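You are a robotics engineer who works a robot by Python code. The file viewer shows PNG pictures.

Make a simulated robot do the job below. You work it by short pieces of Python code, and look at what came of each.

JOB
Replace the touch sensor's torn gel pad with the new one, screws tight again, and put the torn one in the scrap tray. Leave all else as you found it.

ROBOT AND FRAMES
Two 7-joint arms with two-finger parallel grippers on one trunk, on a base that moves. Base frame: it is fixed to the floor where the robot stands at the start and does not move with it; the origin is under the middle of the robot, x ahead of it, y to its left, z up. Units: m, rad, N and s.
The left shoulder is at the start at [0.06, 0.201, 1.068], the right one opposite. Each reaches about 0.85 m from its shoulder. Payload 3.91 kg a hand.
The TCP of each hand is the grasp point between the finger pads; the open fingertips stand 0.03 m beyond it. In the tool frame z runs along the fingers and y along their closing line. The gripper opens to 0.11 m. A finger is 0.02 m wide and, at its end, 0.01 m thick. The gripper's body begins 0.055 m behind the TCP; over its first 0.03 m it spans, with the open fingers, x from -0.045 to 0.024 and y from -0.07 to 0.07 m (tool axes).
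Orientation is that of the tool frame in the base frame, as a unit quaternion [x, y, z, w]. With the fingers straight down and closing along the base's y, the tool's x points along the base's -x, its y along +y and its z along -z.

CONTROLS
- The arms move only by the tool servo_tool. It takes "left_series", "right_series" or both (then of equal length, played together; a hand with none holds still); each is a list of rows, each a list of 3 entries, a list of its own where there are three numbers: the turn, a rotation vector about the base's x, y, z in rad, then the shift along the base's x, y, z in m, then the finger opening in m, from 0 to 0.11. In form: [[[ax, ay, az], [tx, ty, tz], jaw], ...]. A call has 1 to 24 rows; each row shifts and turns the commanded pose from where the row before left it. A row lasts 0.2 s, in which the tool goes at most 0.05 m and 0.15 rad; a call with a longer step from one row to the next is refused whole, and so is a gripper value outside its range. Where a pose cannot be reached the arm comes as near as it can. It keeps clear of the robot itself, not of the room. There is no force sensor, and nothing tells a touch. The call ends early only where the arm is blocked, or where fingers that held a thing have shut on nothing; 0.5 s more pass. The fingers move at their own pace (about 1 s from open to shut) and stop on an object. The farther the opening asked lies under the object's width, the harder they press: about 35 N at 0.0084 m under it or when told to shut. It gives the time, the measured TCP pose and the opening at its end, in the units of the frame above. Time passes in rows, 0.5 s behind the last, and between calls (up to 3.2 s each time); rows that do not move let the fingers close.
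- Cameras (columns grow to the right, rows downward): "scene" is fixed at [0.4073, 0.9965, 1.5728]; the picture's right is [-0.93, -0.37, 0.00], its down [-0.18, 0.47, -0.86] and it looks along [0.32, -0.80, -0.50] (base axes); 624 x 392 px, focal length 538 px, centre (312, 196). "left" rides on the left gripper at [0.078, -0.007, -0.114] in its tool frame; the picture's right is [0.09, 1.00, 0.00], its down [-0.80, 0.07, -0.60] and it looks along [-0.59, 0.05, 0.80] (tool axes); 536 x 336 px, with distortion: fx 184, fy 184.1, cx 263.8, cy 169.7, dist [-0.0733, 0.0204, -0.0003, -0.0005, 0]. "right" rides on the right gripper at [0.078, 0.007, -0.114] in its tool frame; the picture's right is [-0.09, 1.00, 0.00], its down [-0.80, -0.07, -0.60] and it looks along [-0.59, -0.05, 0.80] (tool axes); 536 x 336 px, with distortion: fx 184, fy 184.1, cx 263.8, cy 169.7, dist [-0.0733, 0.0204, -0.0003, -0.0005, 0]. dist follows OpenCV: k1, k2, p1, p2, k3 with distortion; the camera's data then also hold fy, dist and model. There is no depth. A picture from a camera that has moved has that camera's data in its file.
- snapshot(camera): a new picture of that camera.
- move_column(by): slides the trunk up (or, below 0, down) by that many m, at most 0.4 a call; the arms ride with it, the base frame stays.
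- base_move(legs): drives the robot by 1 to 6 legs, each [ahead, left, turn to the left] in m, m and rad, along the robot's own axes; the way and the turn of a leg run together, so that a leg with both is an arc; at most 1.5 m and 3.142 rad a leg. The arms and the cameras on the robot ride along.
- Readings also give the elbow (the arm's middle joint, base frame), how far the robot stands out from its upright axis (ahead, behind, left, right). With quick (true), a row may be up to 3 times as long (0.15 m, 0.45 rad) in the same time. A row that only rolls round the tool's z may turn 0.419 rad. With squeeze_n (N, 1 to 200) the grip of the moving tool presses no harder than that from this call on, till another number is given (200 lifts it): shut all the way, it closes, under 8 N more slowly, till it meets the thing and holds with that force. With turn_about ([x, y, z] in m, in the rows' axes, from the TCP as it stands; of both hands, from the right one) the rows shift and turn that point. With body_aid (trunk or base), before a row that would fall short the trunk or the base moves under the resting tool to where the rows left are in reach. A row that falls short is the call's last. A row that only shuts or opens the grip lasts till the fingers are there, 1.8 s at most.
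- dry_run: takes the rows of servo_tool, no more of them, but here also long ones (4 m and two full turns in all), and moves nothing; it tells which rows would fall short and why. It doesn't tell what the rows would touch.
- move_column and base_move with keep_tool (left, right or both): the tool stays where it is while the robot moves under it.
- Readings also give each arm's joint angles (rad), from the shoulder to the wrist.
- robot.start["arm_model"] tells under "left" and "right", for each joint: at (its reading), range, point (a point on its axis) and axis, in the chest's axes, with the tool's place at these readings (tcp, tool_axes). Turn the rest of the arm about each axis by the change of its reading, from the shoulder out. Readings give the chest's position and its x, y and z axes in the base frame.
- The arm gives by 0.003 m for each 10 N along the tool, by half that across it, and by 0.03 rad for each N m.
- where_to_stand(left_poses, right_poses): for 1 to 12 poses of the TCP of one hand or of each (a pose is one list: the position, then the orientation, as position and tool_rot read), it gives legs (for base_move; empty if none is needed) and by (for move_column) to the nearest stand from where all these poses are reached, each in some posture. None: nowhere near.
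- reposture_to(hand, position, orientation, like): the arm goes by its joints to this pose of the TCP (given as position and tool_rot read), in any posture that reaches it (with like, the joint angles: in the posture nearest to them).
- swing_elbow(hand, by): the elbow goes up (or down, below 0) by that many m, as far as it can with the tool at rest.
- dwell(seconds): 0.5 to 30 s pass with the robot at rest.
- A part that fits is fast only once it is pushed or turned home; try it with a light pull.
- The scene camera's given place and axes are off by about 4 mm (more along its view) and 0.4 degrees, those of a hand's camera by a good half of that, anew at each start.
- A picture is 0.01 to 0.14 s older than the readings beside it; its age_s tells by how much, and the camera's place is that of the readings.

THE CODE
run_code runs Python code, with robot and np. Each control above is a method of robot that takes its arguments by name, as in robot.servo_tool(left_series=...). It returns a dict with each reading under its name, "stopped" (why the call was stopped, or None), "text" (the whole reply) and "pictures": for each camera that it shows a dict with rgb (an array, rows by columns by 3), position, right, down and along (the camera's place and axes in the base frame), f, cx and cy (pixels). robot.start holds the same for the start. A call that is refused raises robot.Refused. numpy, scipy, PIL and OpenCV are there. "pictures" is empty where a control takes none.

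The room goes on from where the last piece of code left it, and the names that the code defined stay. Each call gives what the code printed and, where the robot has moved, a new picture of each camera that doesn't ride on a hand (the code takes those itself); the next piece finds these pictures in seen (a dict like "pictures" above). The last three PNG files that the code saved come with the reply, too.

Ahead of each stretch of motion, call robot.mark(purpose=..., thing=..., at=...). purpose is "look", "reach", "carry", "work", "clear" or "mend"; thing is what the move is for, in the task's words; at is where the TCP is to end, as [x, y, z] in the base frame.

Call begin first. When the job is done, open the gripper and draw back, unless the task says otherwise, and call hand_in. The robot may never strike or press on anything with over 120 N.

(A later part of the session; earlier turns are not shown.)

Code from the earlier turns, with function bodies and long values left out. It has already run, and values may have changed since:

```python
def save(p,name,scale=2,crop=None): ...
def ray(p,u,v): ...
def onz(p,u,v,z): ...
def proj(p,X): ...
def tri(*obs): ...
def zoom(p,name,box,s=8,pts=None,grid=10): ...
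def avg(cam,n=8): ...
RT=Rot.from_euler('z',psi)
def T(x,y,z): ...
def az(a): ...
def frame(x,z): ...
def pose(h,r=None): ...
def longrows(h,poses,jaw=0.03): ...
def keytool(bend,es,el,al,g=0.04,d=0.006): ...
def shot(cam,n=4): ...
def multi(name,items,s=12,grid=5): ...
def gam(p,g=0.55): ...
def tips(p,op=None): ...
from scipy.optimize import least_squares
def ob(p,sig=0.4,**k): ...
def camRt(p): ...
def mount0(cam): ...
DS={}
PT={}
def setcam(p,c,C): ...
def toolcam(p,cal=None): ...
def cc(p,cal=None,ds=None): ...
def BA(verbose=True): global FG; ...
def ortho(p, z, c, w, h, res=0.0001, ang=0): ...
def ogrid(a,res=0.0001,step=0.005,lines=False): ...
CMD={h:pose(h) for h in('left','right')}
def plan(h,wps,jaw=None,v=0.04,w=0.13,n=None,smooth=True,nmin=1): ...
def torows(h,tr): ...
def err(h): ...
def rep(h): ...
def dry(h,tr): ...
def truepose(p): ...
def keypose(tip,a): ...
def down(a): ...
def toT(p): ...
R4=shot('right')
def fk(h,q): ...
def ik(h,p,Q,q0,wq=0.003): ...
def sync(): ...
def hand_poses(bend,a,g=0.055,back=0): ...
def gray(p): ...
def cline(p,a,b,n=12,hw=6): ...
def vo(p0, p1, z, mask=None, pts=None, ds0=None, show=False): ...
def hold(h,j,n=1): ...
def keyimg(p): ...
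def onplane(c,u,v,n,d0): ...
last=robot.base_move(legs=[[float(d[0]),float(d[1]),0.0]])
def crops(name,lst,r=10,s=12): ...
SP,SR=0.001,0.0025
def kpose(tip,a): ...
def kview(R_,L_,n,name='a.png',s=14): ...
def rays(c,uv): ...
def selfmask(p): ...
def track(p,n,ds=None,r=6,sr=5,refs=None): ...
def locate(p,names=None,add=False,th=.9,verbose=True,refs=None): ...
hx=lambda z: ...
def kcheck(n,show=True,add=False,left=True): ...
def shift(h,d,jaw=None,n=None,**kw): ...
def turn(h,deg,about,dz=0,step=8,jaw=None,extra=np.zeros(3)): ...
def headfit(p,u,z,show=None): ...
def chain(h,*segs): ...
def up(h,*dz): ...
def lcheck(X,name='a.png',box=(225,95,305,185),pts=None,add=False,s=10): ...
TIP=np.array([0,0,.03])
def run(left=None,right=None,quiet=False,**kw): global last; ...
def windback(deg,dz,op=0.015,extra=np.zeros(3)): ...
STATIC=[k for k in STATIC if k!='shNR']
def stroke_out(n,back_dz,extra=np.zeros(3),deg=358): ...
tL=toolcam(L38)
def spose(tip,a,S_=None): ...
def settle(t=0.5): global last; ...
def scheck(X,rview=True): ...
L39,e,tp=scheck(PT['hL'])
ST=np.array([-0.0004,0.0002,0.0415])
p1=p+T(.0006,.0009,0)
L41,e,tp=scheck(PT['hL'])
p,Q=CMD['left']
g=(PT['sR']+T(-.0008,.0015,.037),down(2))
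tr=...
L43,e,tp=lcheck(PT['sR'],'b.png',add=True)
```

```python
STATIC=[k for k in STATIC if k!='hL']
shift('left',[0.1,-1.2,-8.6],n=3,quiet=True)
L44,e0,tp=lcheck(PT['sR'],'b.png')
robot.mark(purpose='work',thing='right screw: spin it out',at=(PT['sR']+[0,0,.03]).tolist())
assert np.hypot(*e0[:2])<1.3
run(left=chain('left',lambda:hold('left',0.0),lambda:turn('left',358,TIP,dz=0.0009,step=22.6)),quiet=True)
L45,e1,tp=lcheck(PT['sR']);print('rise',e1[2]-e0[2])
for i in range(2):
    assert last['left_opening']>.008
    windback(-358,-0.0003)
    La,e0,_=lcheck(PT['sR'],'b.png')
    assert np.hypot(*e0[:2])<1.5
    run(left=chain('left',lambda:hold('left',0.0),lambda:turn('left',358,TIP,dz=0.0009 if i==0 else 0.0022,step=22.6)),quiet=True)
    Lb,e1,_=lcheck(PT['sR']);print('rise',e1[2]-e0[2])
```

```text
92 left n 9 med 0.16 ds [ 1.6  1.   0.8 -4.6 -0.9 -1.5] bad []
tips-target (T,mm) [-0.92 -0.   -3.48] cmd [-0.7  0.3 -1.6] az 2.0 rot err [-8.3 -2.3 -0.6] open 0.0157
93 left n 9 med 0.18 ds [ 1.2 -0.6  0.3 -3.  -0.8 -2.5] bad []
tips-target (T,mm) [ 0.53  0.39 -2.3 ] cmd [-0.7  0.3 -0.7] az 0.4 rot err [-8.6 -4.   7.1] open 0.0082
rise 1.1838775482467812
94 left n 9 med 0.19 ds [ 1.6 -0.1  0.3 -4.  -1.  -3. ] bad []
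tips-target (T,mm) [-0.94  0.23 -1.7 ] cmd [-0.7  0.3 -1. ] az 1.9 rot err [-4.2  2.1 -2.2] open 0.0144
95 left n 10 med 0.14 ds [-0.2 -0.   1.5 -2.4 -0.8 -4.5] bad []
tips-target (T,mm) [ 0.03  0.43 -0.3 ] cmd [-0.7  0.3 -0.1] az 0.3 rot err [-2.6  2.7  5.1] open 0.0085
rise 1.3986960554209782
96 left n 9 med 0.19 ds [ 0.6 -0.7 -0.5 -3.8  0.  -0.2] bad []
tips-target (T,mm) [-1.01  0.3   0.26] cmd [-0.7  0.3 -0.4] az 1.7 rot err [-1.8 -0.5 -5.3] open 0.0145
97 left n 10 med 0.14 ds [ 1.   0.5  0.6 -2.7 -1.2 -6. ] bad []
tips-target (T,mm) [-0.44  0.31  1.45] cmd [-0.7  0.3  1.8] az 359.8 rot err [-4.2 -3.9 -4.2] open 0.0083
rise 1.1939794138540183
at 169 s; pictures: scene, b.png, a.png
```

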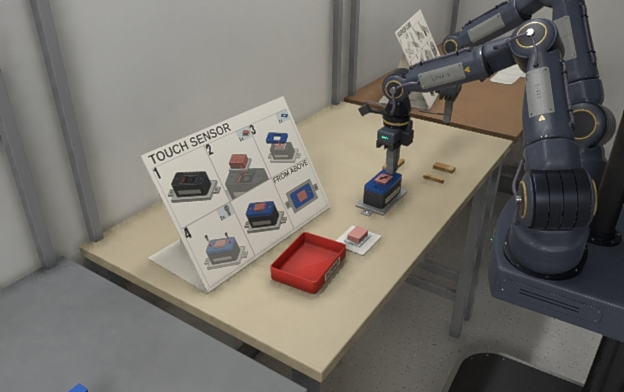

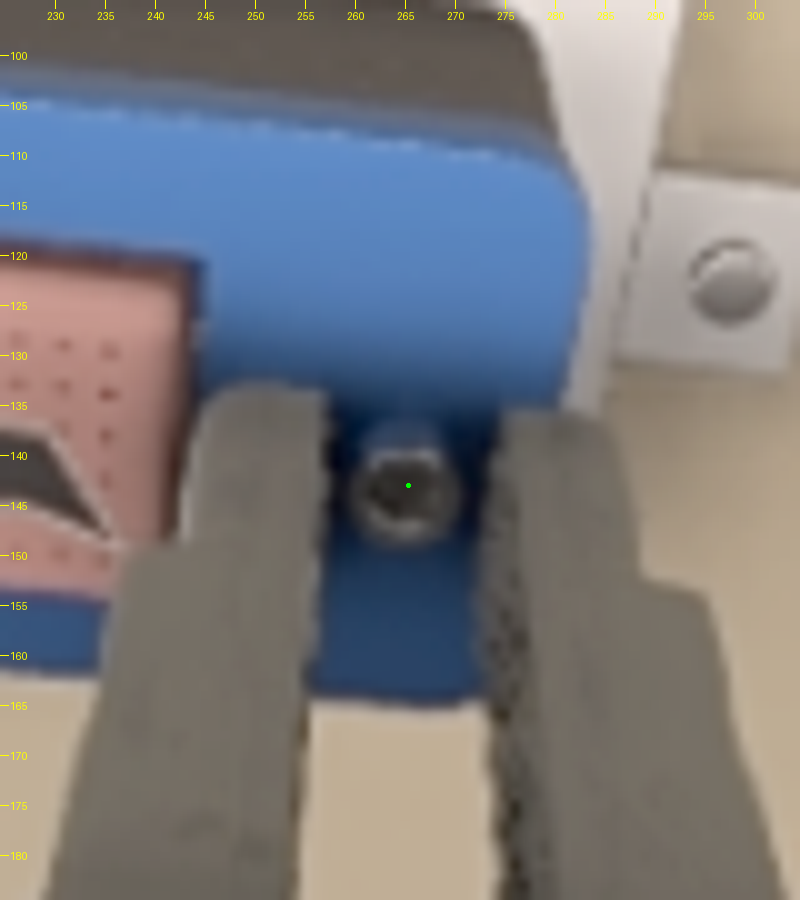

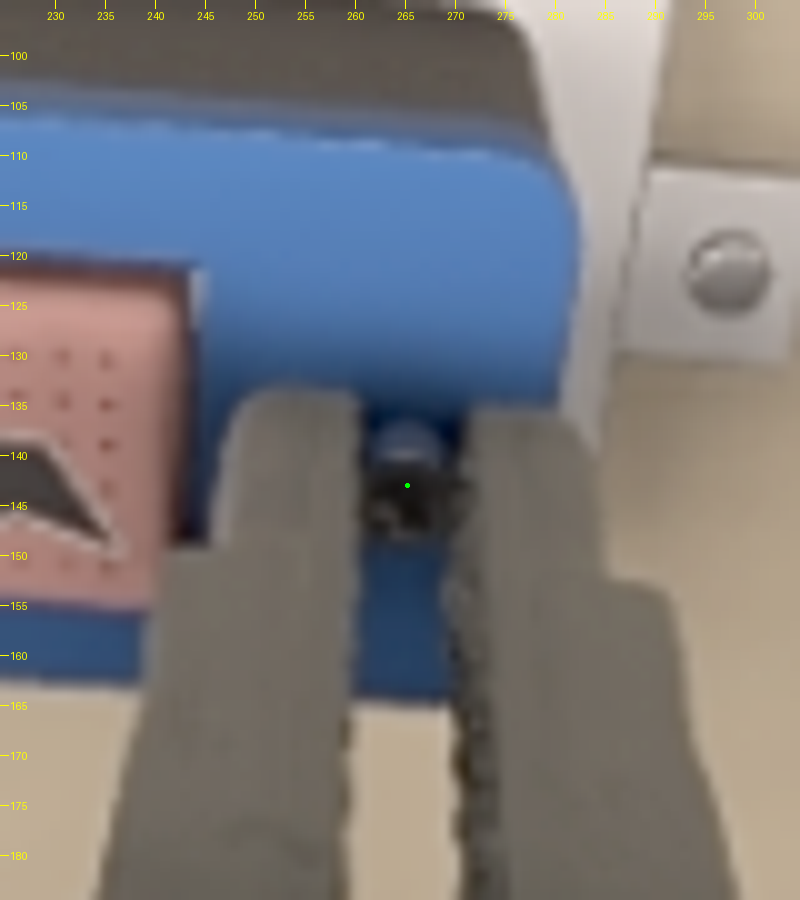

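```python
rep('left')
windback(-358,-0.0048,extra=T(.0005,0,0));rep('left')
La,e0,_=lcheck(PT['sR'],'b.png')
if np.hypot(*e0[:2])<1.3 and -4<e0[2]<-1.5:
    run(left=chain('left',lambda:hold('left',0.0),lambda:turn('left',270,TIP,dz=0.0025,step=22.6)),quiet=True)
    Lb,e1,_=lcheck(PT['sR']);print('rise',e1[2]-e0[2])
```

```text
left t 169.1 [ 0.6688 -0.2378  0.944 ] err mm [-0.8 -0.4 -0.9] mrad [-2.2 -1.8  1.7] open 0.0083 q [-1.176, 1.237, -1.182, 1.531, 0.829, 1.161, 3.016]
left t 173.4 [ 0.6684 -0.2363  0.9402] err mm [-1.7  1.2  0.1] mrad [-4.   0.3 -3.1] open 0.0145 q [-0.351, 0.86, 0.243, 1.532, -0.571, 1.028, -2.264]
98 left n 9 med 0.19 ds [ 1.6 -0.8 -0.1 -5.1 -0.9 -1.4] bad []
tips-target (T,mm) [-0.36  0.35 -3.02] cmd [-0.2  0.3 -3. ] az 1.7 rot err [-8.8 -2.5 -4.5] open 0.0145
99 left n 1 med 0.02 ds [ 0.2 -1.4 -0.2 -0.3 -0.1  0.1] bad []
tips-target (T,mm) [-1.13 -1.03 -1.26] cmd [-0.2  0.3 -0.5] az 271.9 rot err [ 2.6  0.2 -1.8] open 0.0095
rise 1.7657555216697984
at 177 s; pictures: scene, b.png, a.png
```

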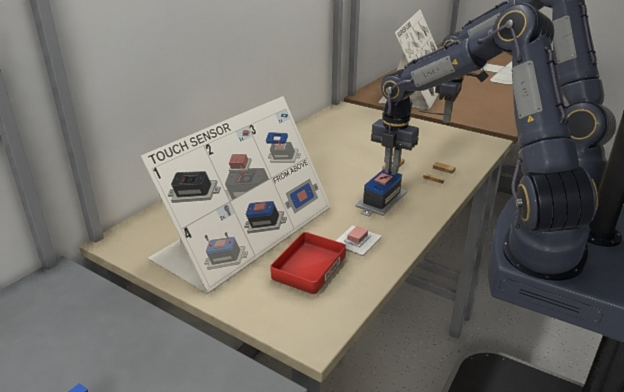

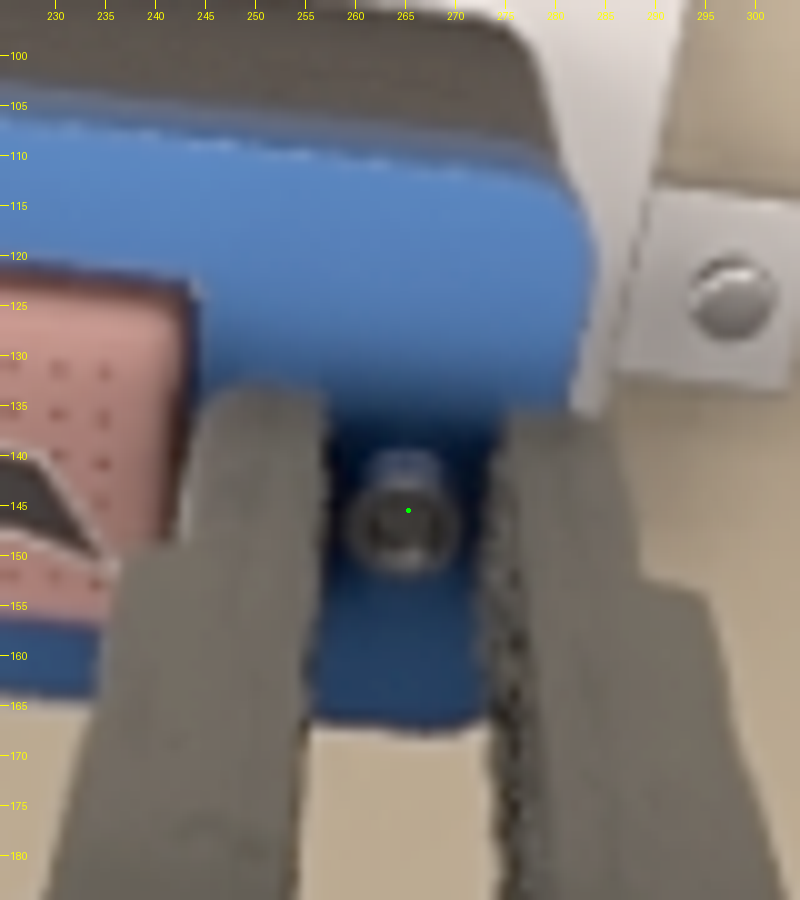

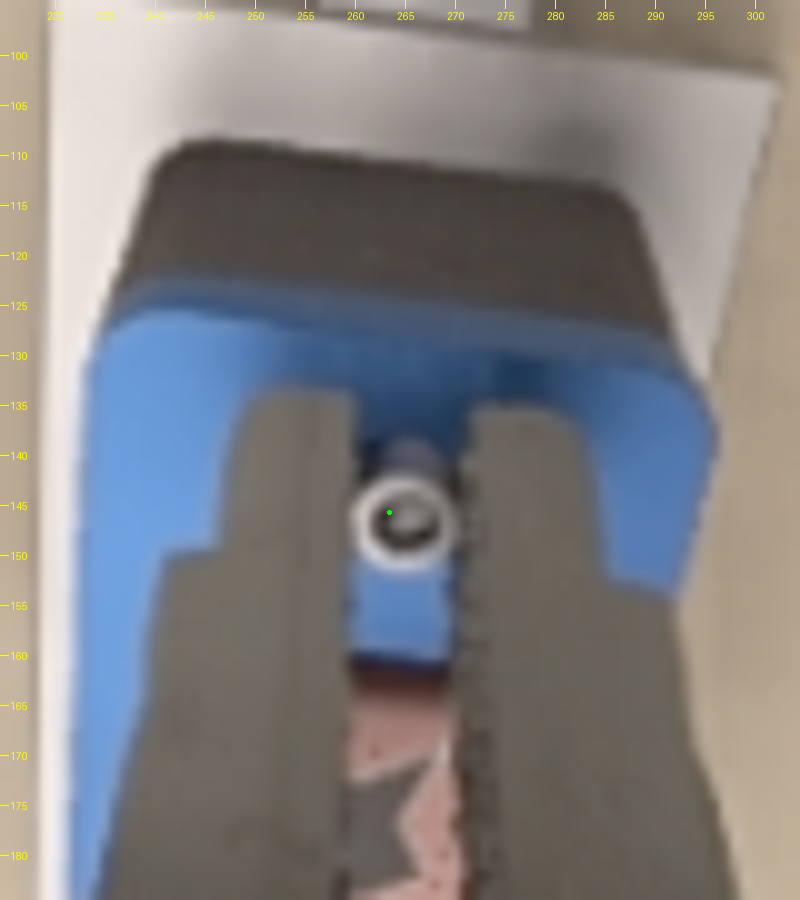

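```python
robot.mark(purpose='carry',thing='right screw to the screw block',at=(PT['hR']+[0,0,.035]).tolist())
rep('left');shift('left',[0,0,3.0])
L46=shot('left',6)
multi('a.png',[(gam(Lb,.65),(225,100,300,185)),(gam(L46,.65),(225,100,300,185))],10)
```

```text
left t 177.2 [ 0.6687 -0.2372  0.9421] err mm [-1.4  0.3 -0.5] mrad [ 2.8 -0.2 -1.9] open 0.0095 q [-1.052, 1.058, -0.883, 1.527, 0.503, 1.016, 1.689]
left t 177.8 [ 0.6679 -0.238   0.9447] err mm [-2.2 -0.5 -0.9] mrad [ 2.8 -0.2  3.8] open 0.0088 q [-1.056, 1.052, -0.887, 1.525, 0.501, 1.023, 1.695]
at 178 s; pictures: scene, a.png
```

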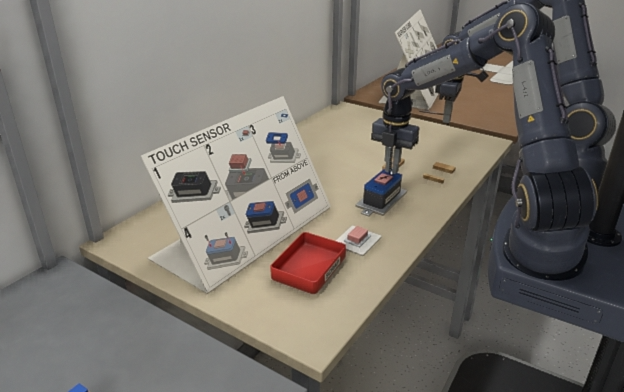

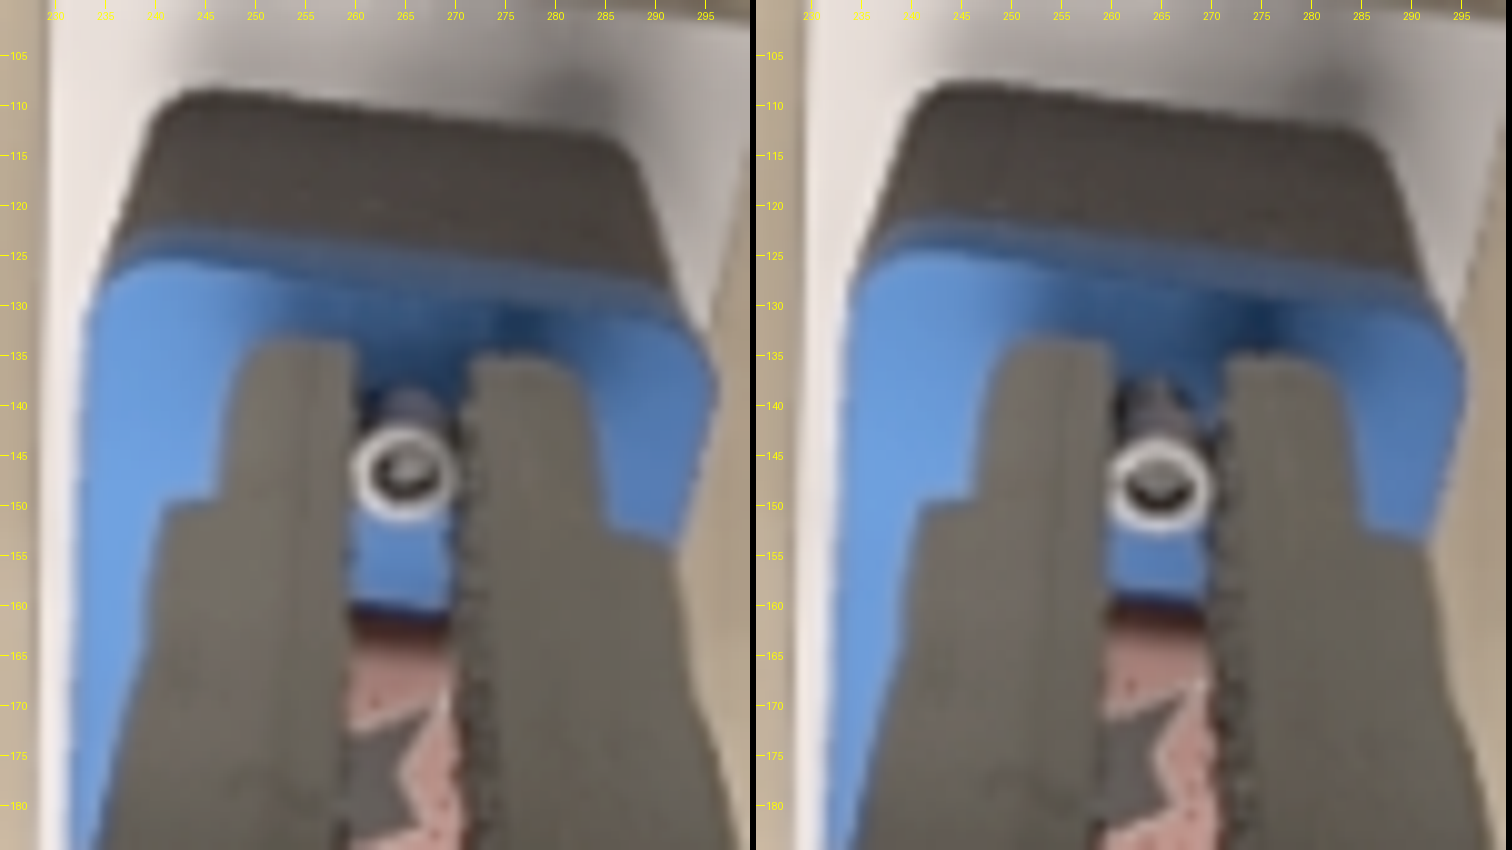

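```python
shift('left',[0.3,0,12.0],n=4)
L47=shot('left',8);S7=shot('scene',12)
multi('a.png',[(gam(L46,.65),(250,122,282,160)),(gam(L47,.65),(250,122,282,160),proj(tL,ST)),(gam(S7,.7),(375,150,407,188))],16)
```

```text
left t 178.8 [ 0.6687 -0.2386  0.9564] err mm [-1.7 -1.1 -1.2] mrad [3.1 2.6 3.8] open 0.0088 q [-1.065, 1.037, -0.897, 1.511, 0.489, 1.054, 1.703]
at 179 s; pictures: scene, a.png
```

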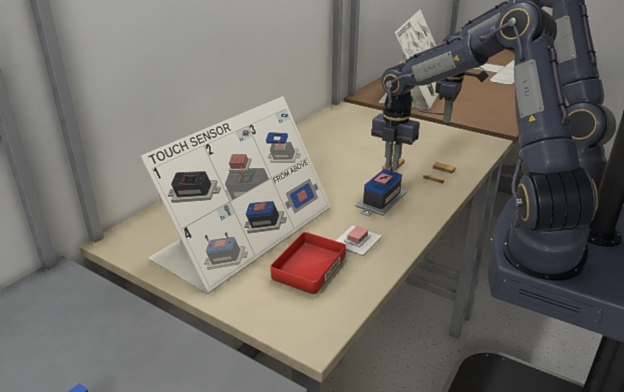

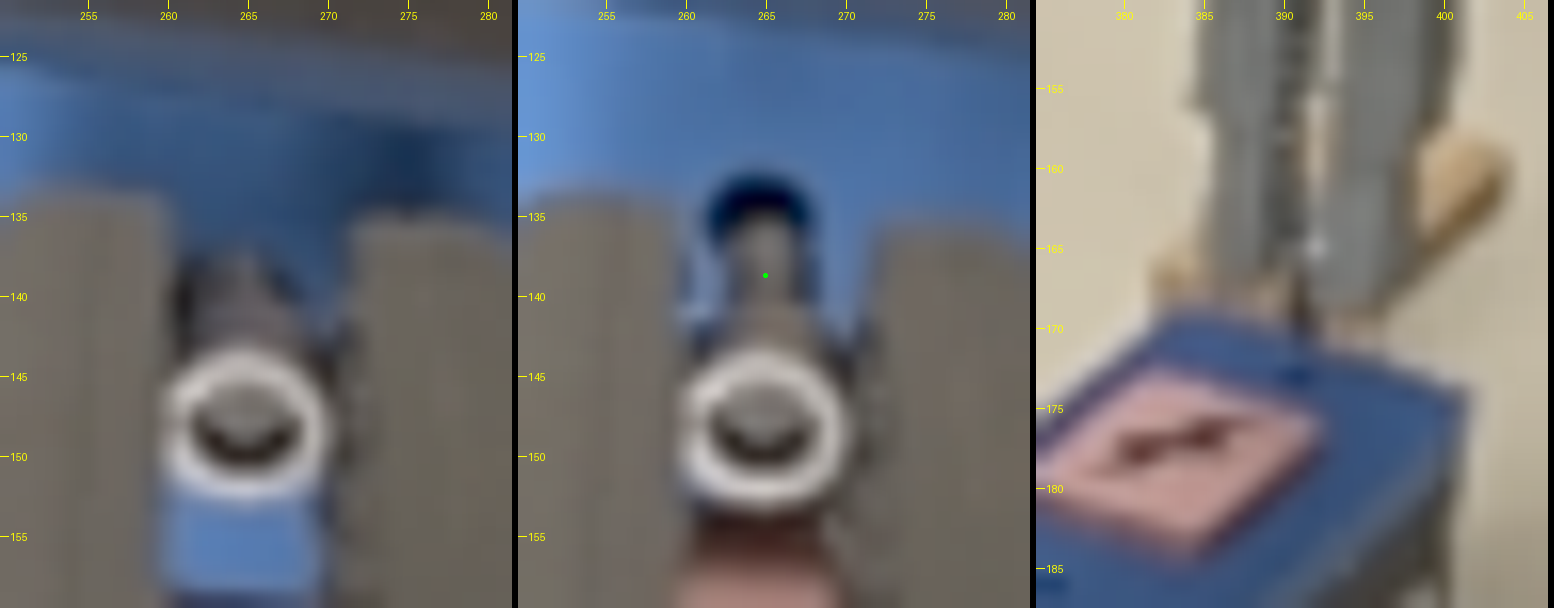

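```python
ST=np.array([0.0006,0.0,0.0413])
p,Q=CMD['left'];g=spose(PT['hR']+T(.0015,.002,.0055),180)
tr=plan('left',[(p+T(0.004,-.012,.012),down(262)),(T(.757,-.235,.945),down(200)),(g[0]+[0,0,.015],down(184)),g],w=.13)
dry('left',tr);run(left=tr);settle()
L48,e,tp=scheck(PT['hR']);save(L48,'l.png',2)
```

```text
every row is in reach
left t 182.1 [ 0.6941 -0.4119  0.9075] err mm [-2.   0.2 -0.5] mrad [2.2 1.8 1.7] open 0.0088 q [-0.848, 1.391, -0.476, 0.764, 0.213, 1.257, 0.569]
103 left n 2 med 0.12 ds [ 0.7  0.6 -2.5 -0.8 -0.5 -0.6] bad []
tips-target (T,mm) [-0.32  2.75 14.4 ] cmd [ 2.1  2.  16.8] az 180.2 rot err [1.1 1.5 3.1] open 0.0088
screw tip - hole [-0.94  2.76  3.1 ]
104 right n 2 med 0.12 ds [-0.5  0.7 -0.7 -1.   0.3  0.6] bad []
at 183 s; pictures: scene, a.png, l.png
```

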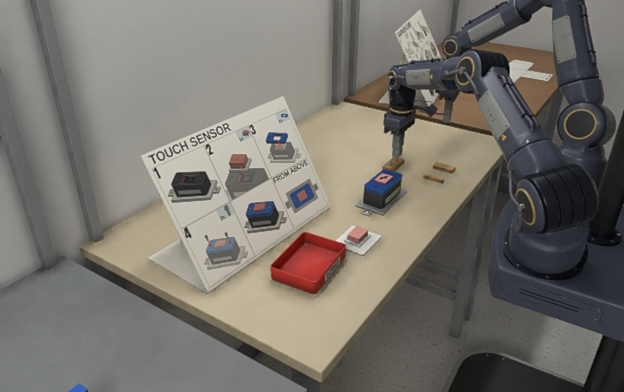

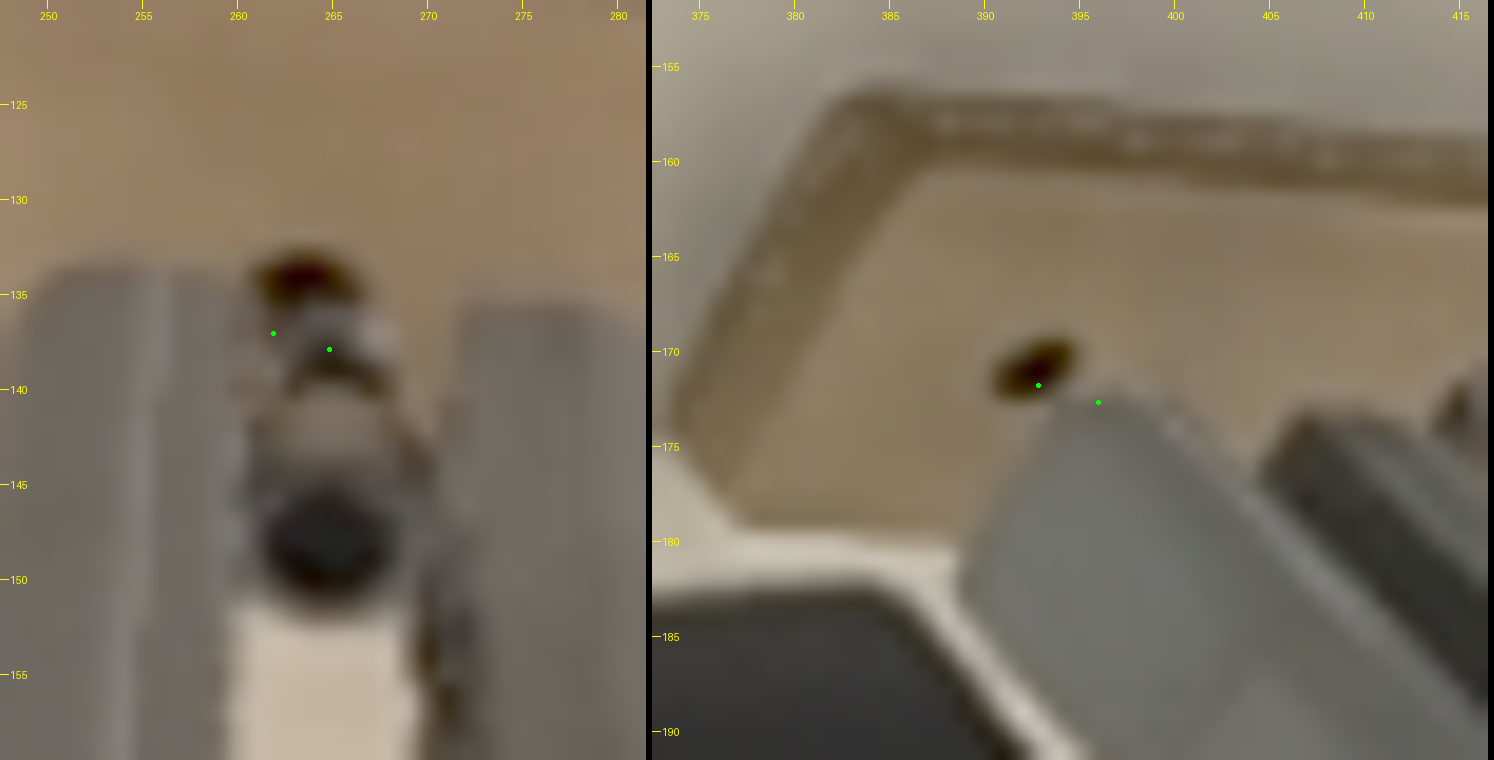

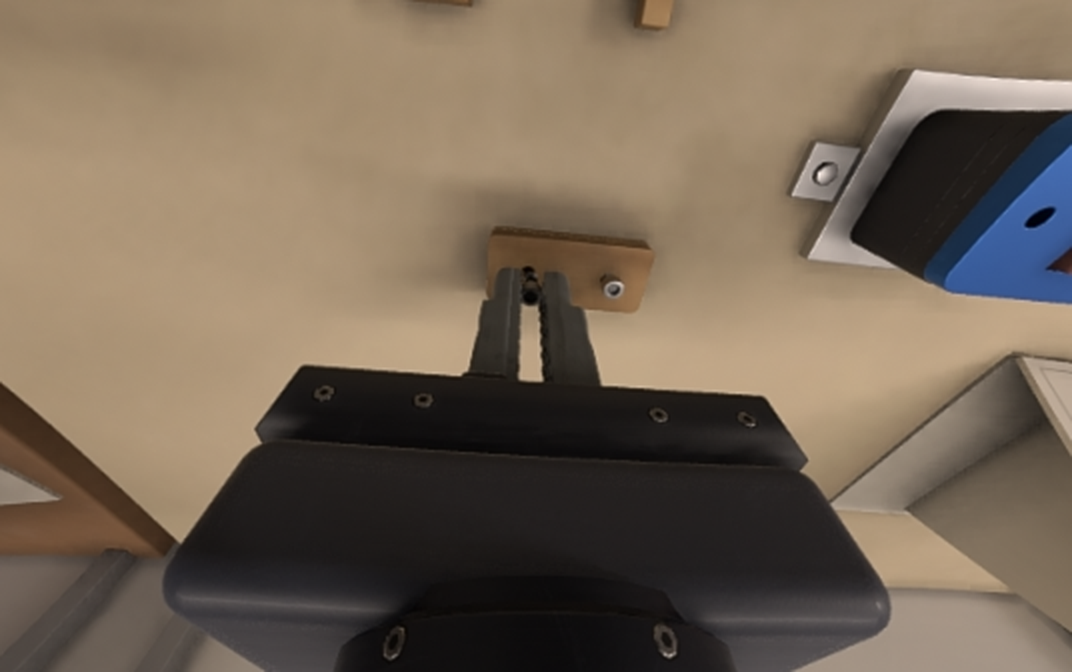

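```python
def manual(p,obs):
    X=np.array([PT[n] if isinstance(n,str) else n for n,u in obs]);U=np.array([u for n,u in obs])
    f=lambda x:np.concatenate([x[:3]/SP/1.5,x[3:]/SR,(proj(cc(p,ds=x),X)-U).ravel()/.3])
    s=least_squares(f,np.zeros(6),x_scale=1e-3);DS[p['id']]=s.x;print((s.x*1000).round(1),(s.fun[6:]*.3).round(1));return truepose(p)
obs=[('hR',(263.6,135.7))]+[(n,k[0]) for n in STATIC for k in [track(L48,n,ds=np.zeros(6))] if k and k[1]>.85 and n!='hR'];print([o[0] for o in obs])
t,Q=manual(L48,obs);e=toT(t+Q.apply(ST)-PT['hR'])*1000;print(e)
p,Q=CMD['left'];p1=p-T(e[0]/1000,e[1]/1000,0)
run(left=[(p1-[0,0,d],Q,0) for d in(.0015,e[2]/1000-.0012)],quiet=True)
L49,e,tp=scheck(PT['hR'])
```

```text
['hR', 'plNR', 'tabNR']
[ 0.7 -0.9 -0.4 -1.7 -0.8  0.7] [-0.1  0.2 -0.3  0.2  0.5 -0.5]
[-0.6204  1.2818  5.2101]
105 left n 2 med 0.16 ds [ 0.6  1.2 -3.2 -0.8 -0.4 -1.1] bad []
tips-target (T,mm) [1.17 2.36 8.95] cmd [ 2.72  0.72 12.79] az 180.3 rot err [1.1 1.6 4.6] open 0.0088
screw tip - hole [ 0.55  2.37 -2.35]
106 right n 2 med 0.13 ds [-0.5  0.8 -0.8 -1.   0.3  0.6] bad []
at 183 s; pictures: scene, a.png
```

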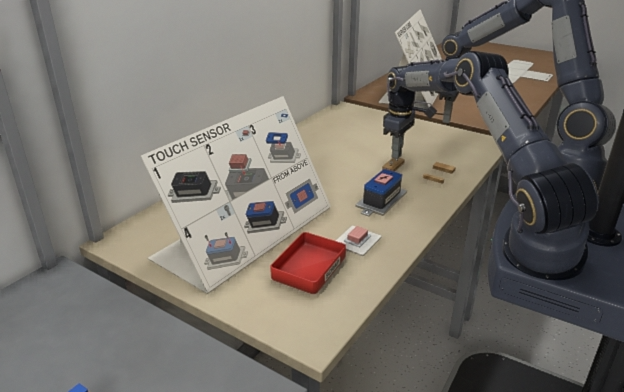

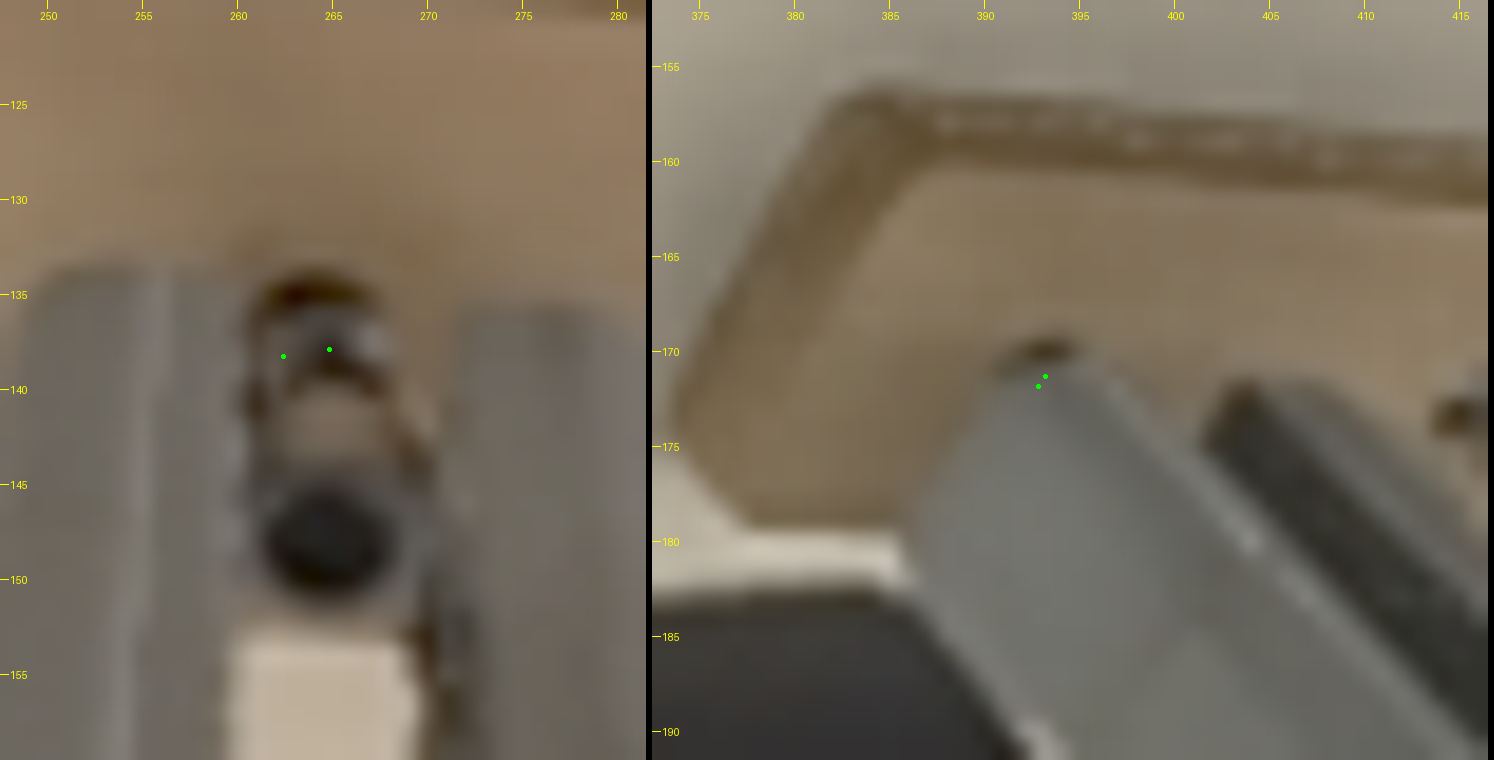

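```python
p,Q=CMD['left'];p1=p+T(-.0003,-.0009,0)
run(left=[(p1-[0,0,d],Q,0) for d in(0,.001,.0025,.0045)])
L50,e,tp=scheck(PT['hR'])
```

```text
left t 184.2 [ 0.6931 -0.4152  0.8982] err mm [-2.9 -0.9 -1.2] mrad [2.2 1.8 5.7] open 0.0088 q [-0.846, 1.41, -0.473, 0.757, 0.215, 1.246, 0.574]
107 left n 2 med 0.11 ds [ 0.6  2.6 -1.2 -0.5 -0.4 -0.7] bad []
tips-target (T,mm) [-0.23  0.98  5.89] cmd [ 2.42 -0.18  8.29] az 180.3 rot err [1.4 1.7 5. ] open 0.0088
screw tip - hole [-0.85  0.99 -5.41]
108 right n 2 med 0.14 ds [-0.4  0.7 -0.8 -1.   0.3  0.7] bad []
at 184 s; pictures: scene, a.png
```

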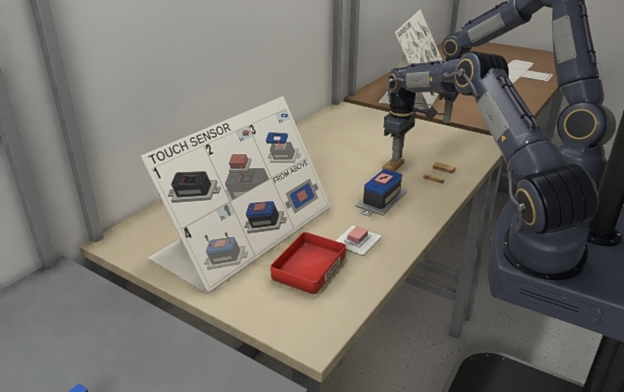

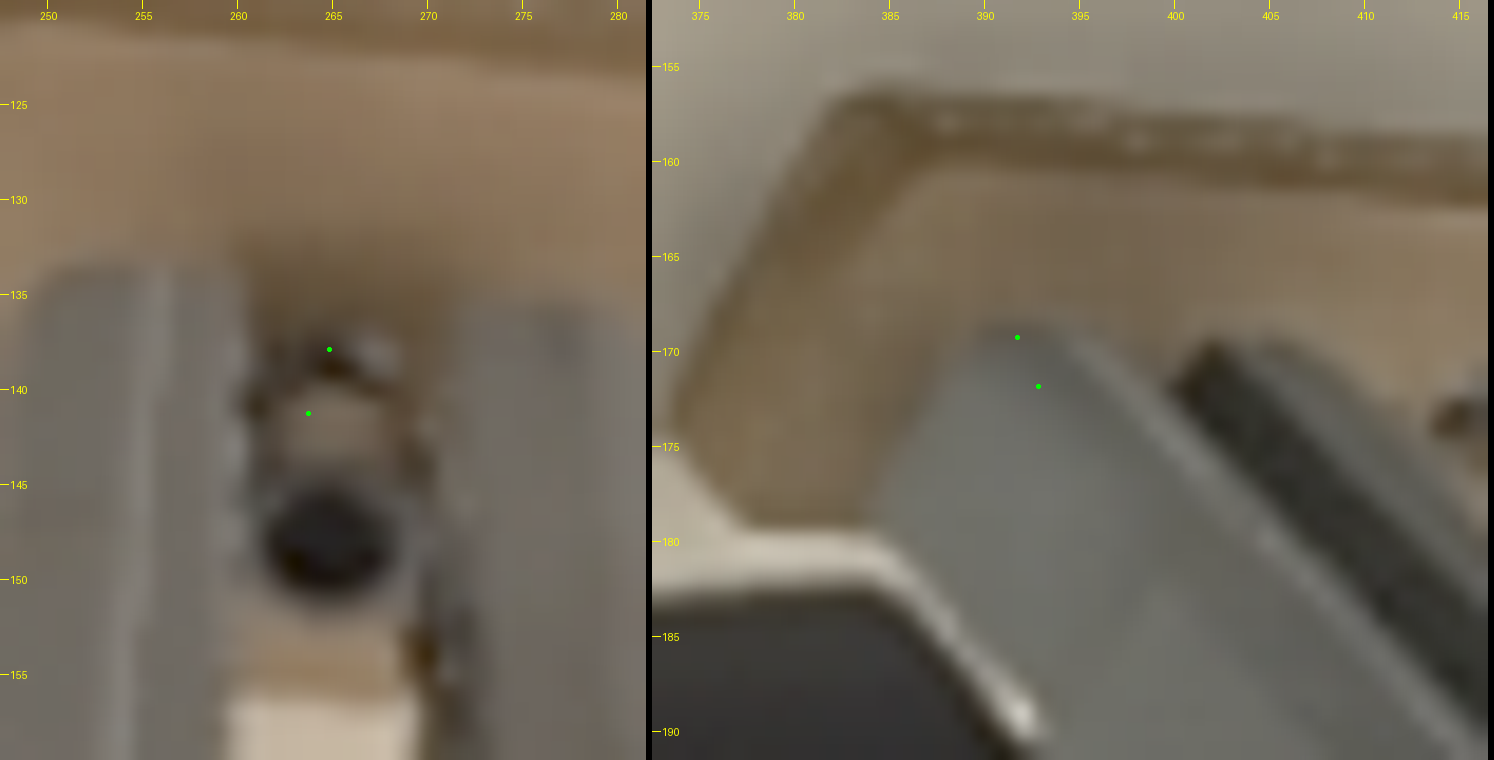

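```python
shift('left',[0.2,0,-4.0],quiet=True)
run(left=hold('left',0.016),quiet=True);HR_CMD=CMD['left']
L51=shot('left',8);HR_SHOT=L51
zoom(gam(L51,.6),'b.png',(245,120,325,165),12,grid=5)
C0=(PT['sL']+PT['sR'])/2;print(toT(C0),np.degrees(np.arctan2(*(toT(PT['sL']-PT['sR'])[:2]))))
def rect(cx,a,b,z,n=5,ins=.008):
    o=[]
    for s in(-1,1):
        o+=[[s*a,y,0] for y in np.linspace(-b+ins,b-ins,n)]+[[x,s*b,0] for x in np.linspace(-a+ins,a-ins,n)]
    return RT.apply(o)+[cx[0],cx[1],z]
pts=np.vstack([rect(C0,.029,.056,z) for z in(.9074,.900,.8555)])
zoom(L39,'a.png',(360,25,536,165),8,proj(cc(L39),pts));zoom(R4,'c.png',(135,75,250,200),9,proj(cc(R4),pts))
```

```text
[ 0.7052 -0.0498  0.9132] 0.08052615459482357
at 186 s; pictures: scene, b.png, a.png, c.png
```

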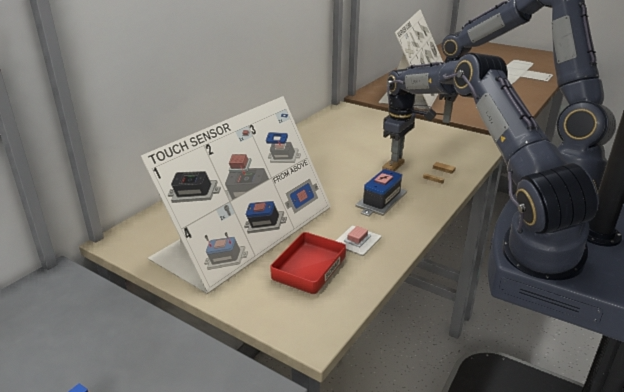

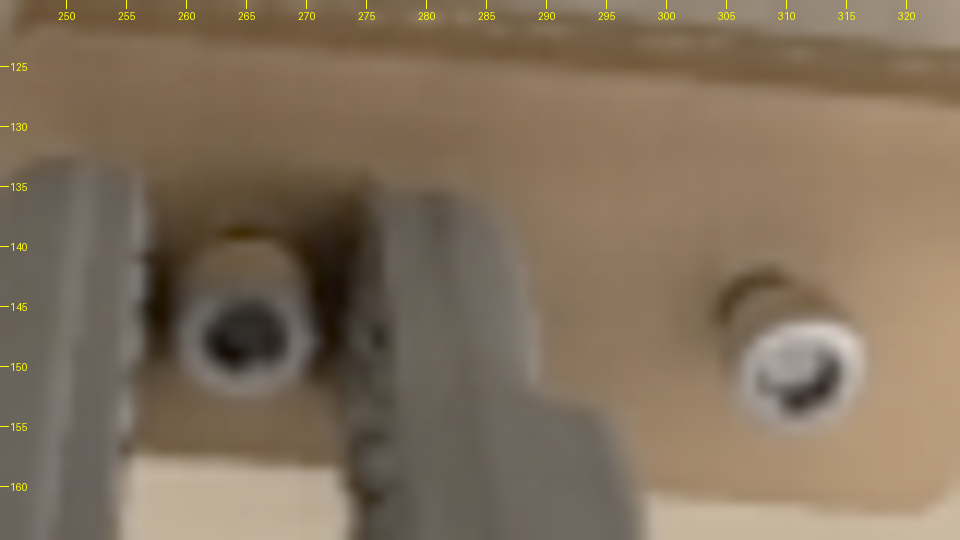

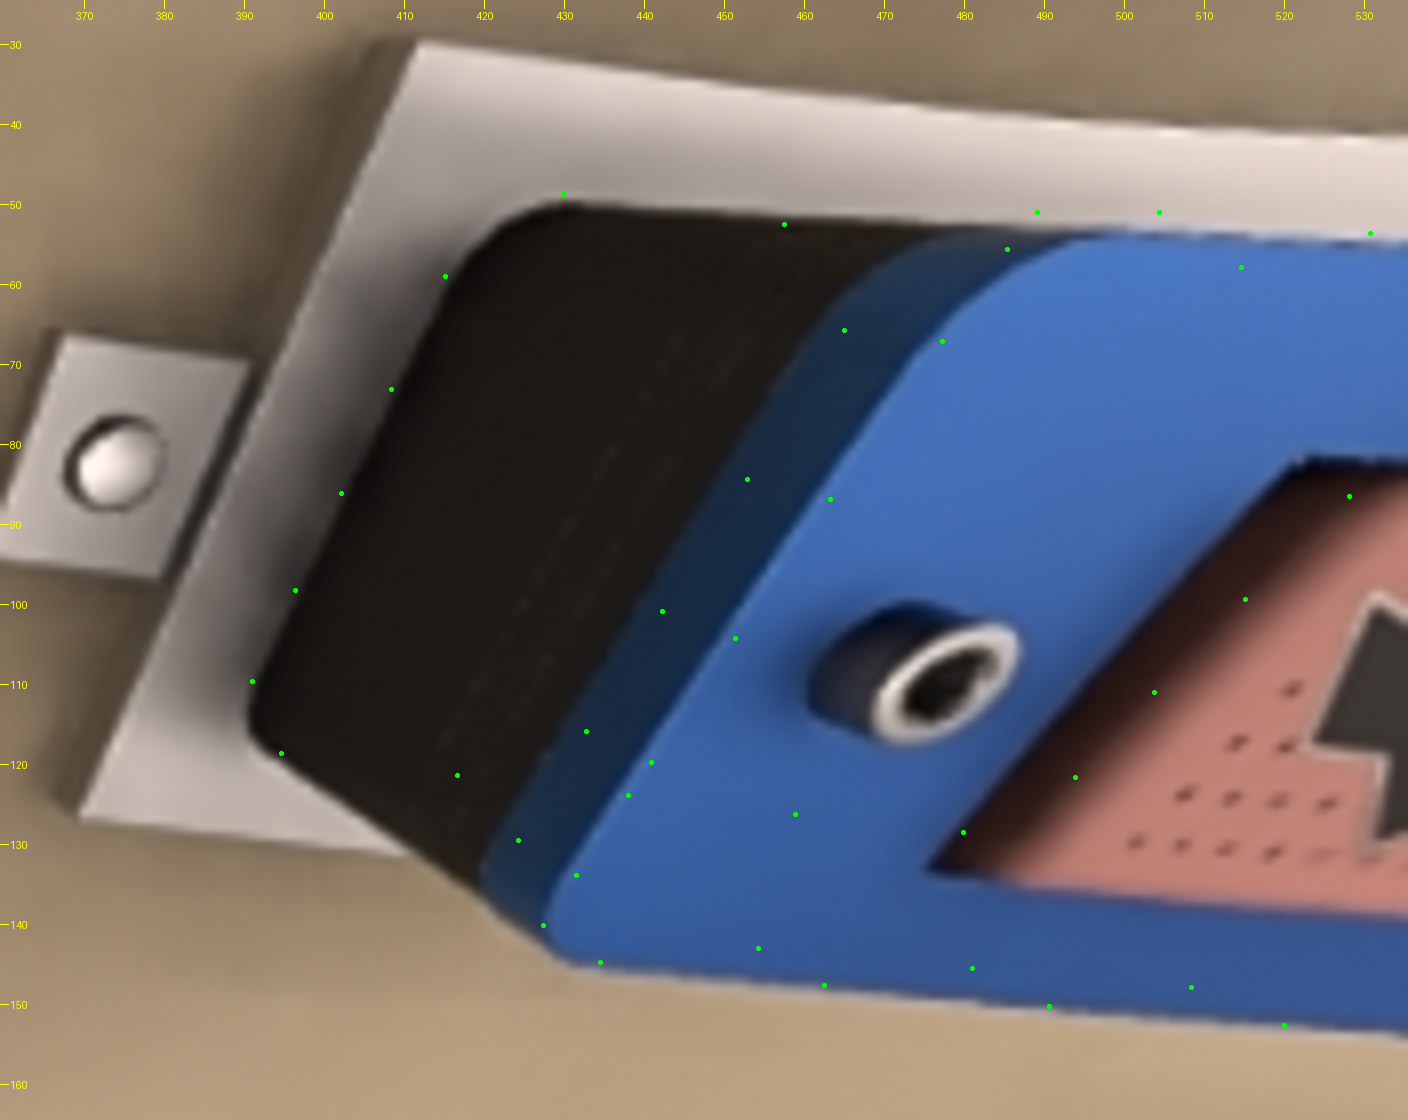

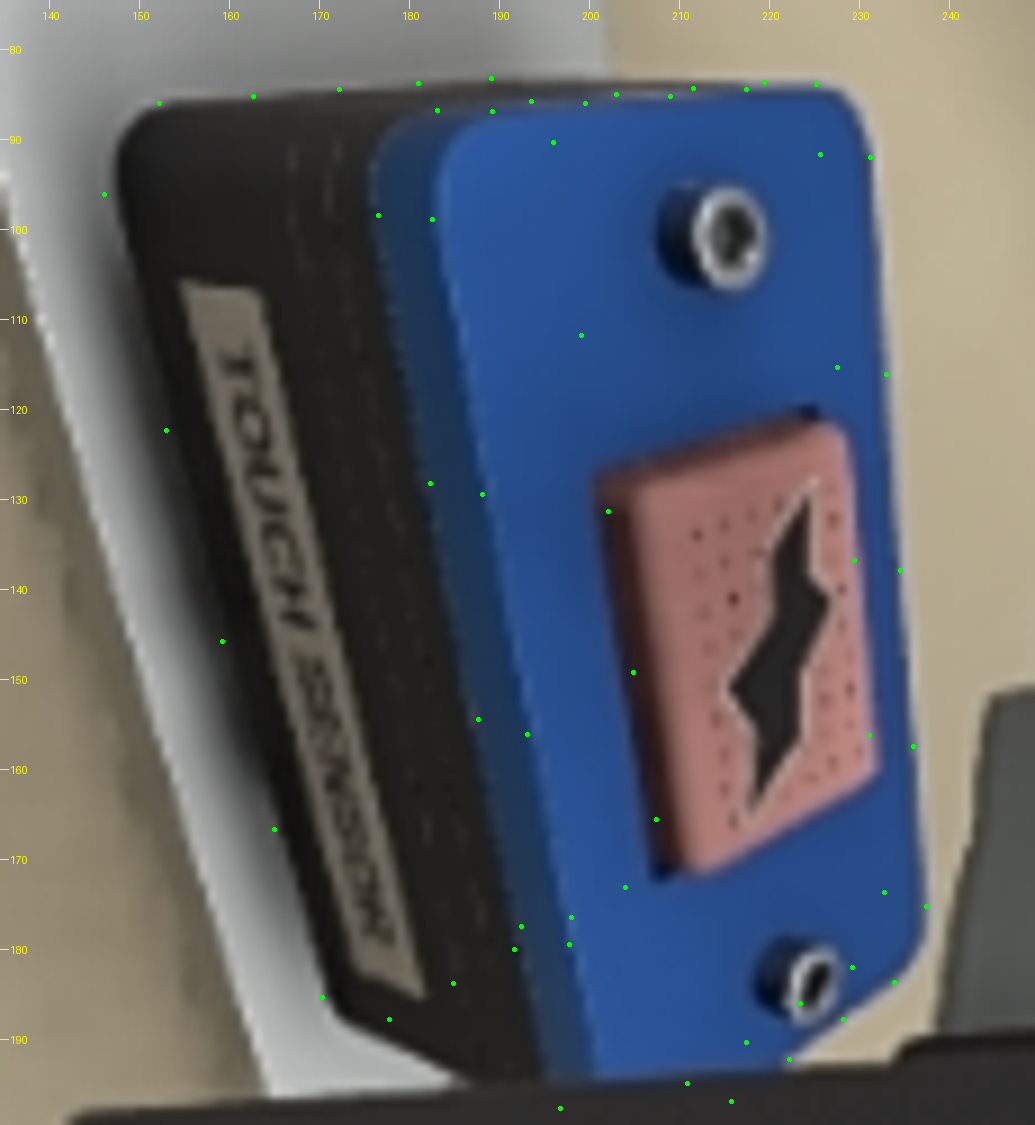

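```python
STATIC=[k for k in STATIC if k!='hR']
PT['plFR']=PT['plNR']+PT['plFL']-PT['plNL']
FC=np.array([C0[0],C0[1],.9074])
robot.mark(purpose='reach',thing='blue frame of the sensor',at=(FC+[0,0,.024]).tolist())
p,Q=CMD['left'];g=(FC+T(0.001,.001,.040),down(90))
tr=chain('left',lambda:up('left',.014),lambda:plan('left',[(p+T(-.003,.01,.035),down(172))],smooth=False),lambda:plan('left',[(T(.73,-.16,.962),down(130)),(g[0]+T(0,-.01,.008),down(95)),g],jaw=0.072))
dry('left',tr);run(left=tr);settle()
L52,e,tp=lcheck(FC,None)
zoom(gam(L52,.8),'a.png',(170,15,370,205),6,proj(cc(L52),np.vstack([rect(C0,.0285,.056,.9074)]+[PT[n] for n in STATIC])))
```

```text
every row is in reach
left t 189.3 [ 0.6784 -0.1949  0.9467] err mm [-2.1  0.1 -0.7] mrad [-2.8  0.3  3.1] open 0.0719 q [-0.586, 0.784, -0.22, 1.597, -0.202, 0.925, -1.061]
110 left n 8 med 0.1 ds [ 0.  -0.2 -0.4 -1.3 -0.3 -0.2] bad []
tips-target (T,mm) [-0.65  0.42  8.7 ] cmd [ 1.  1. 10.] az 90.2 rot err [-4.  -0.8  4.4] open 0.0719
at 190 s; pictures: scene, a.png
```

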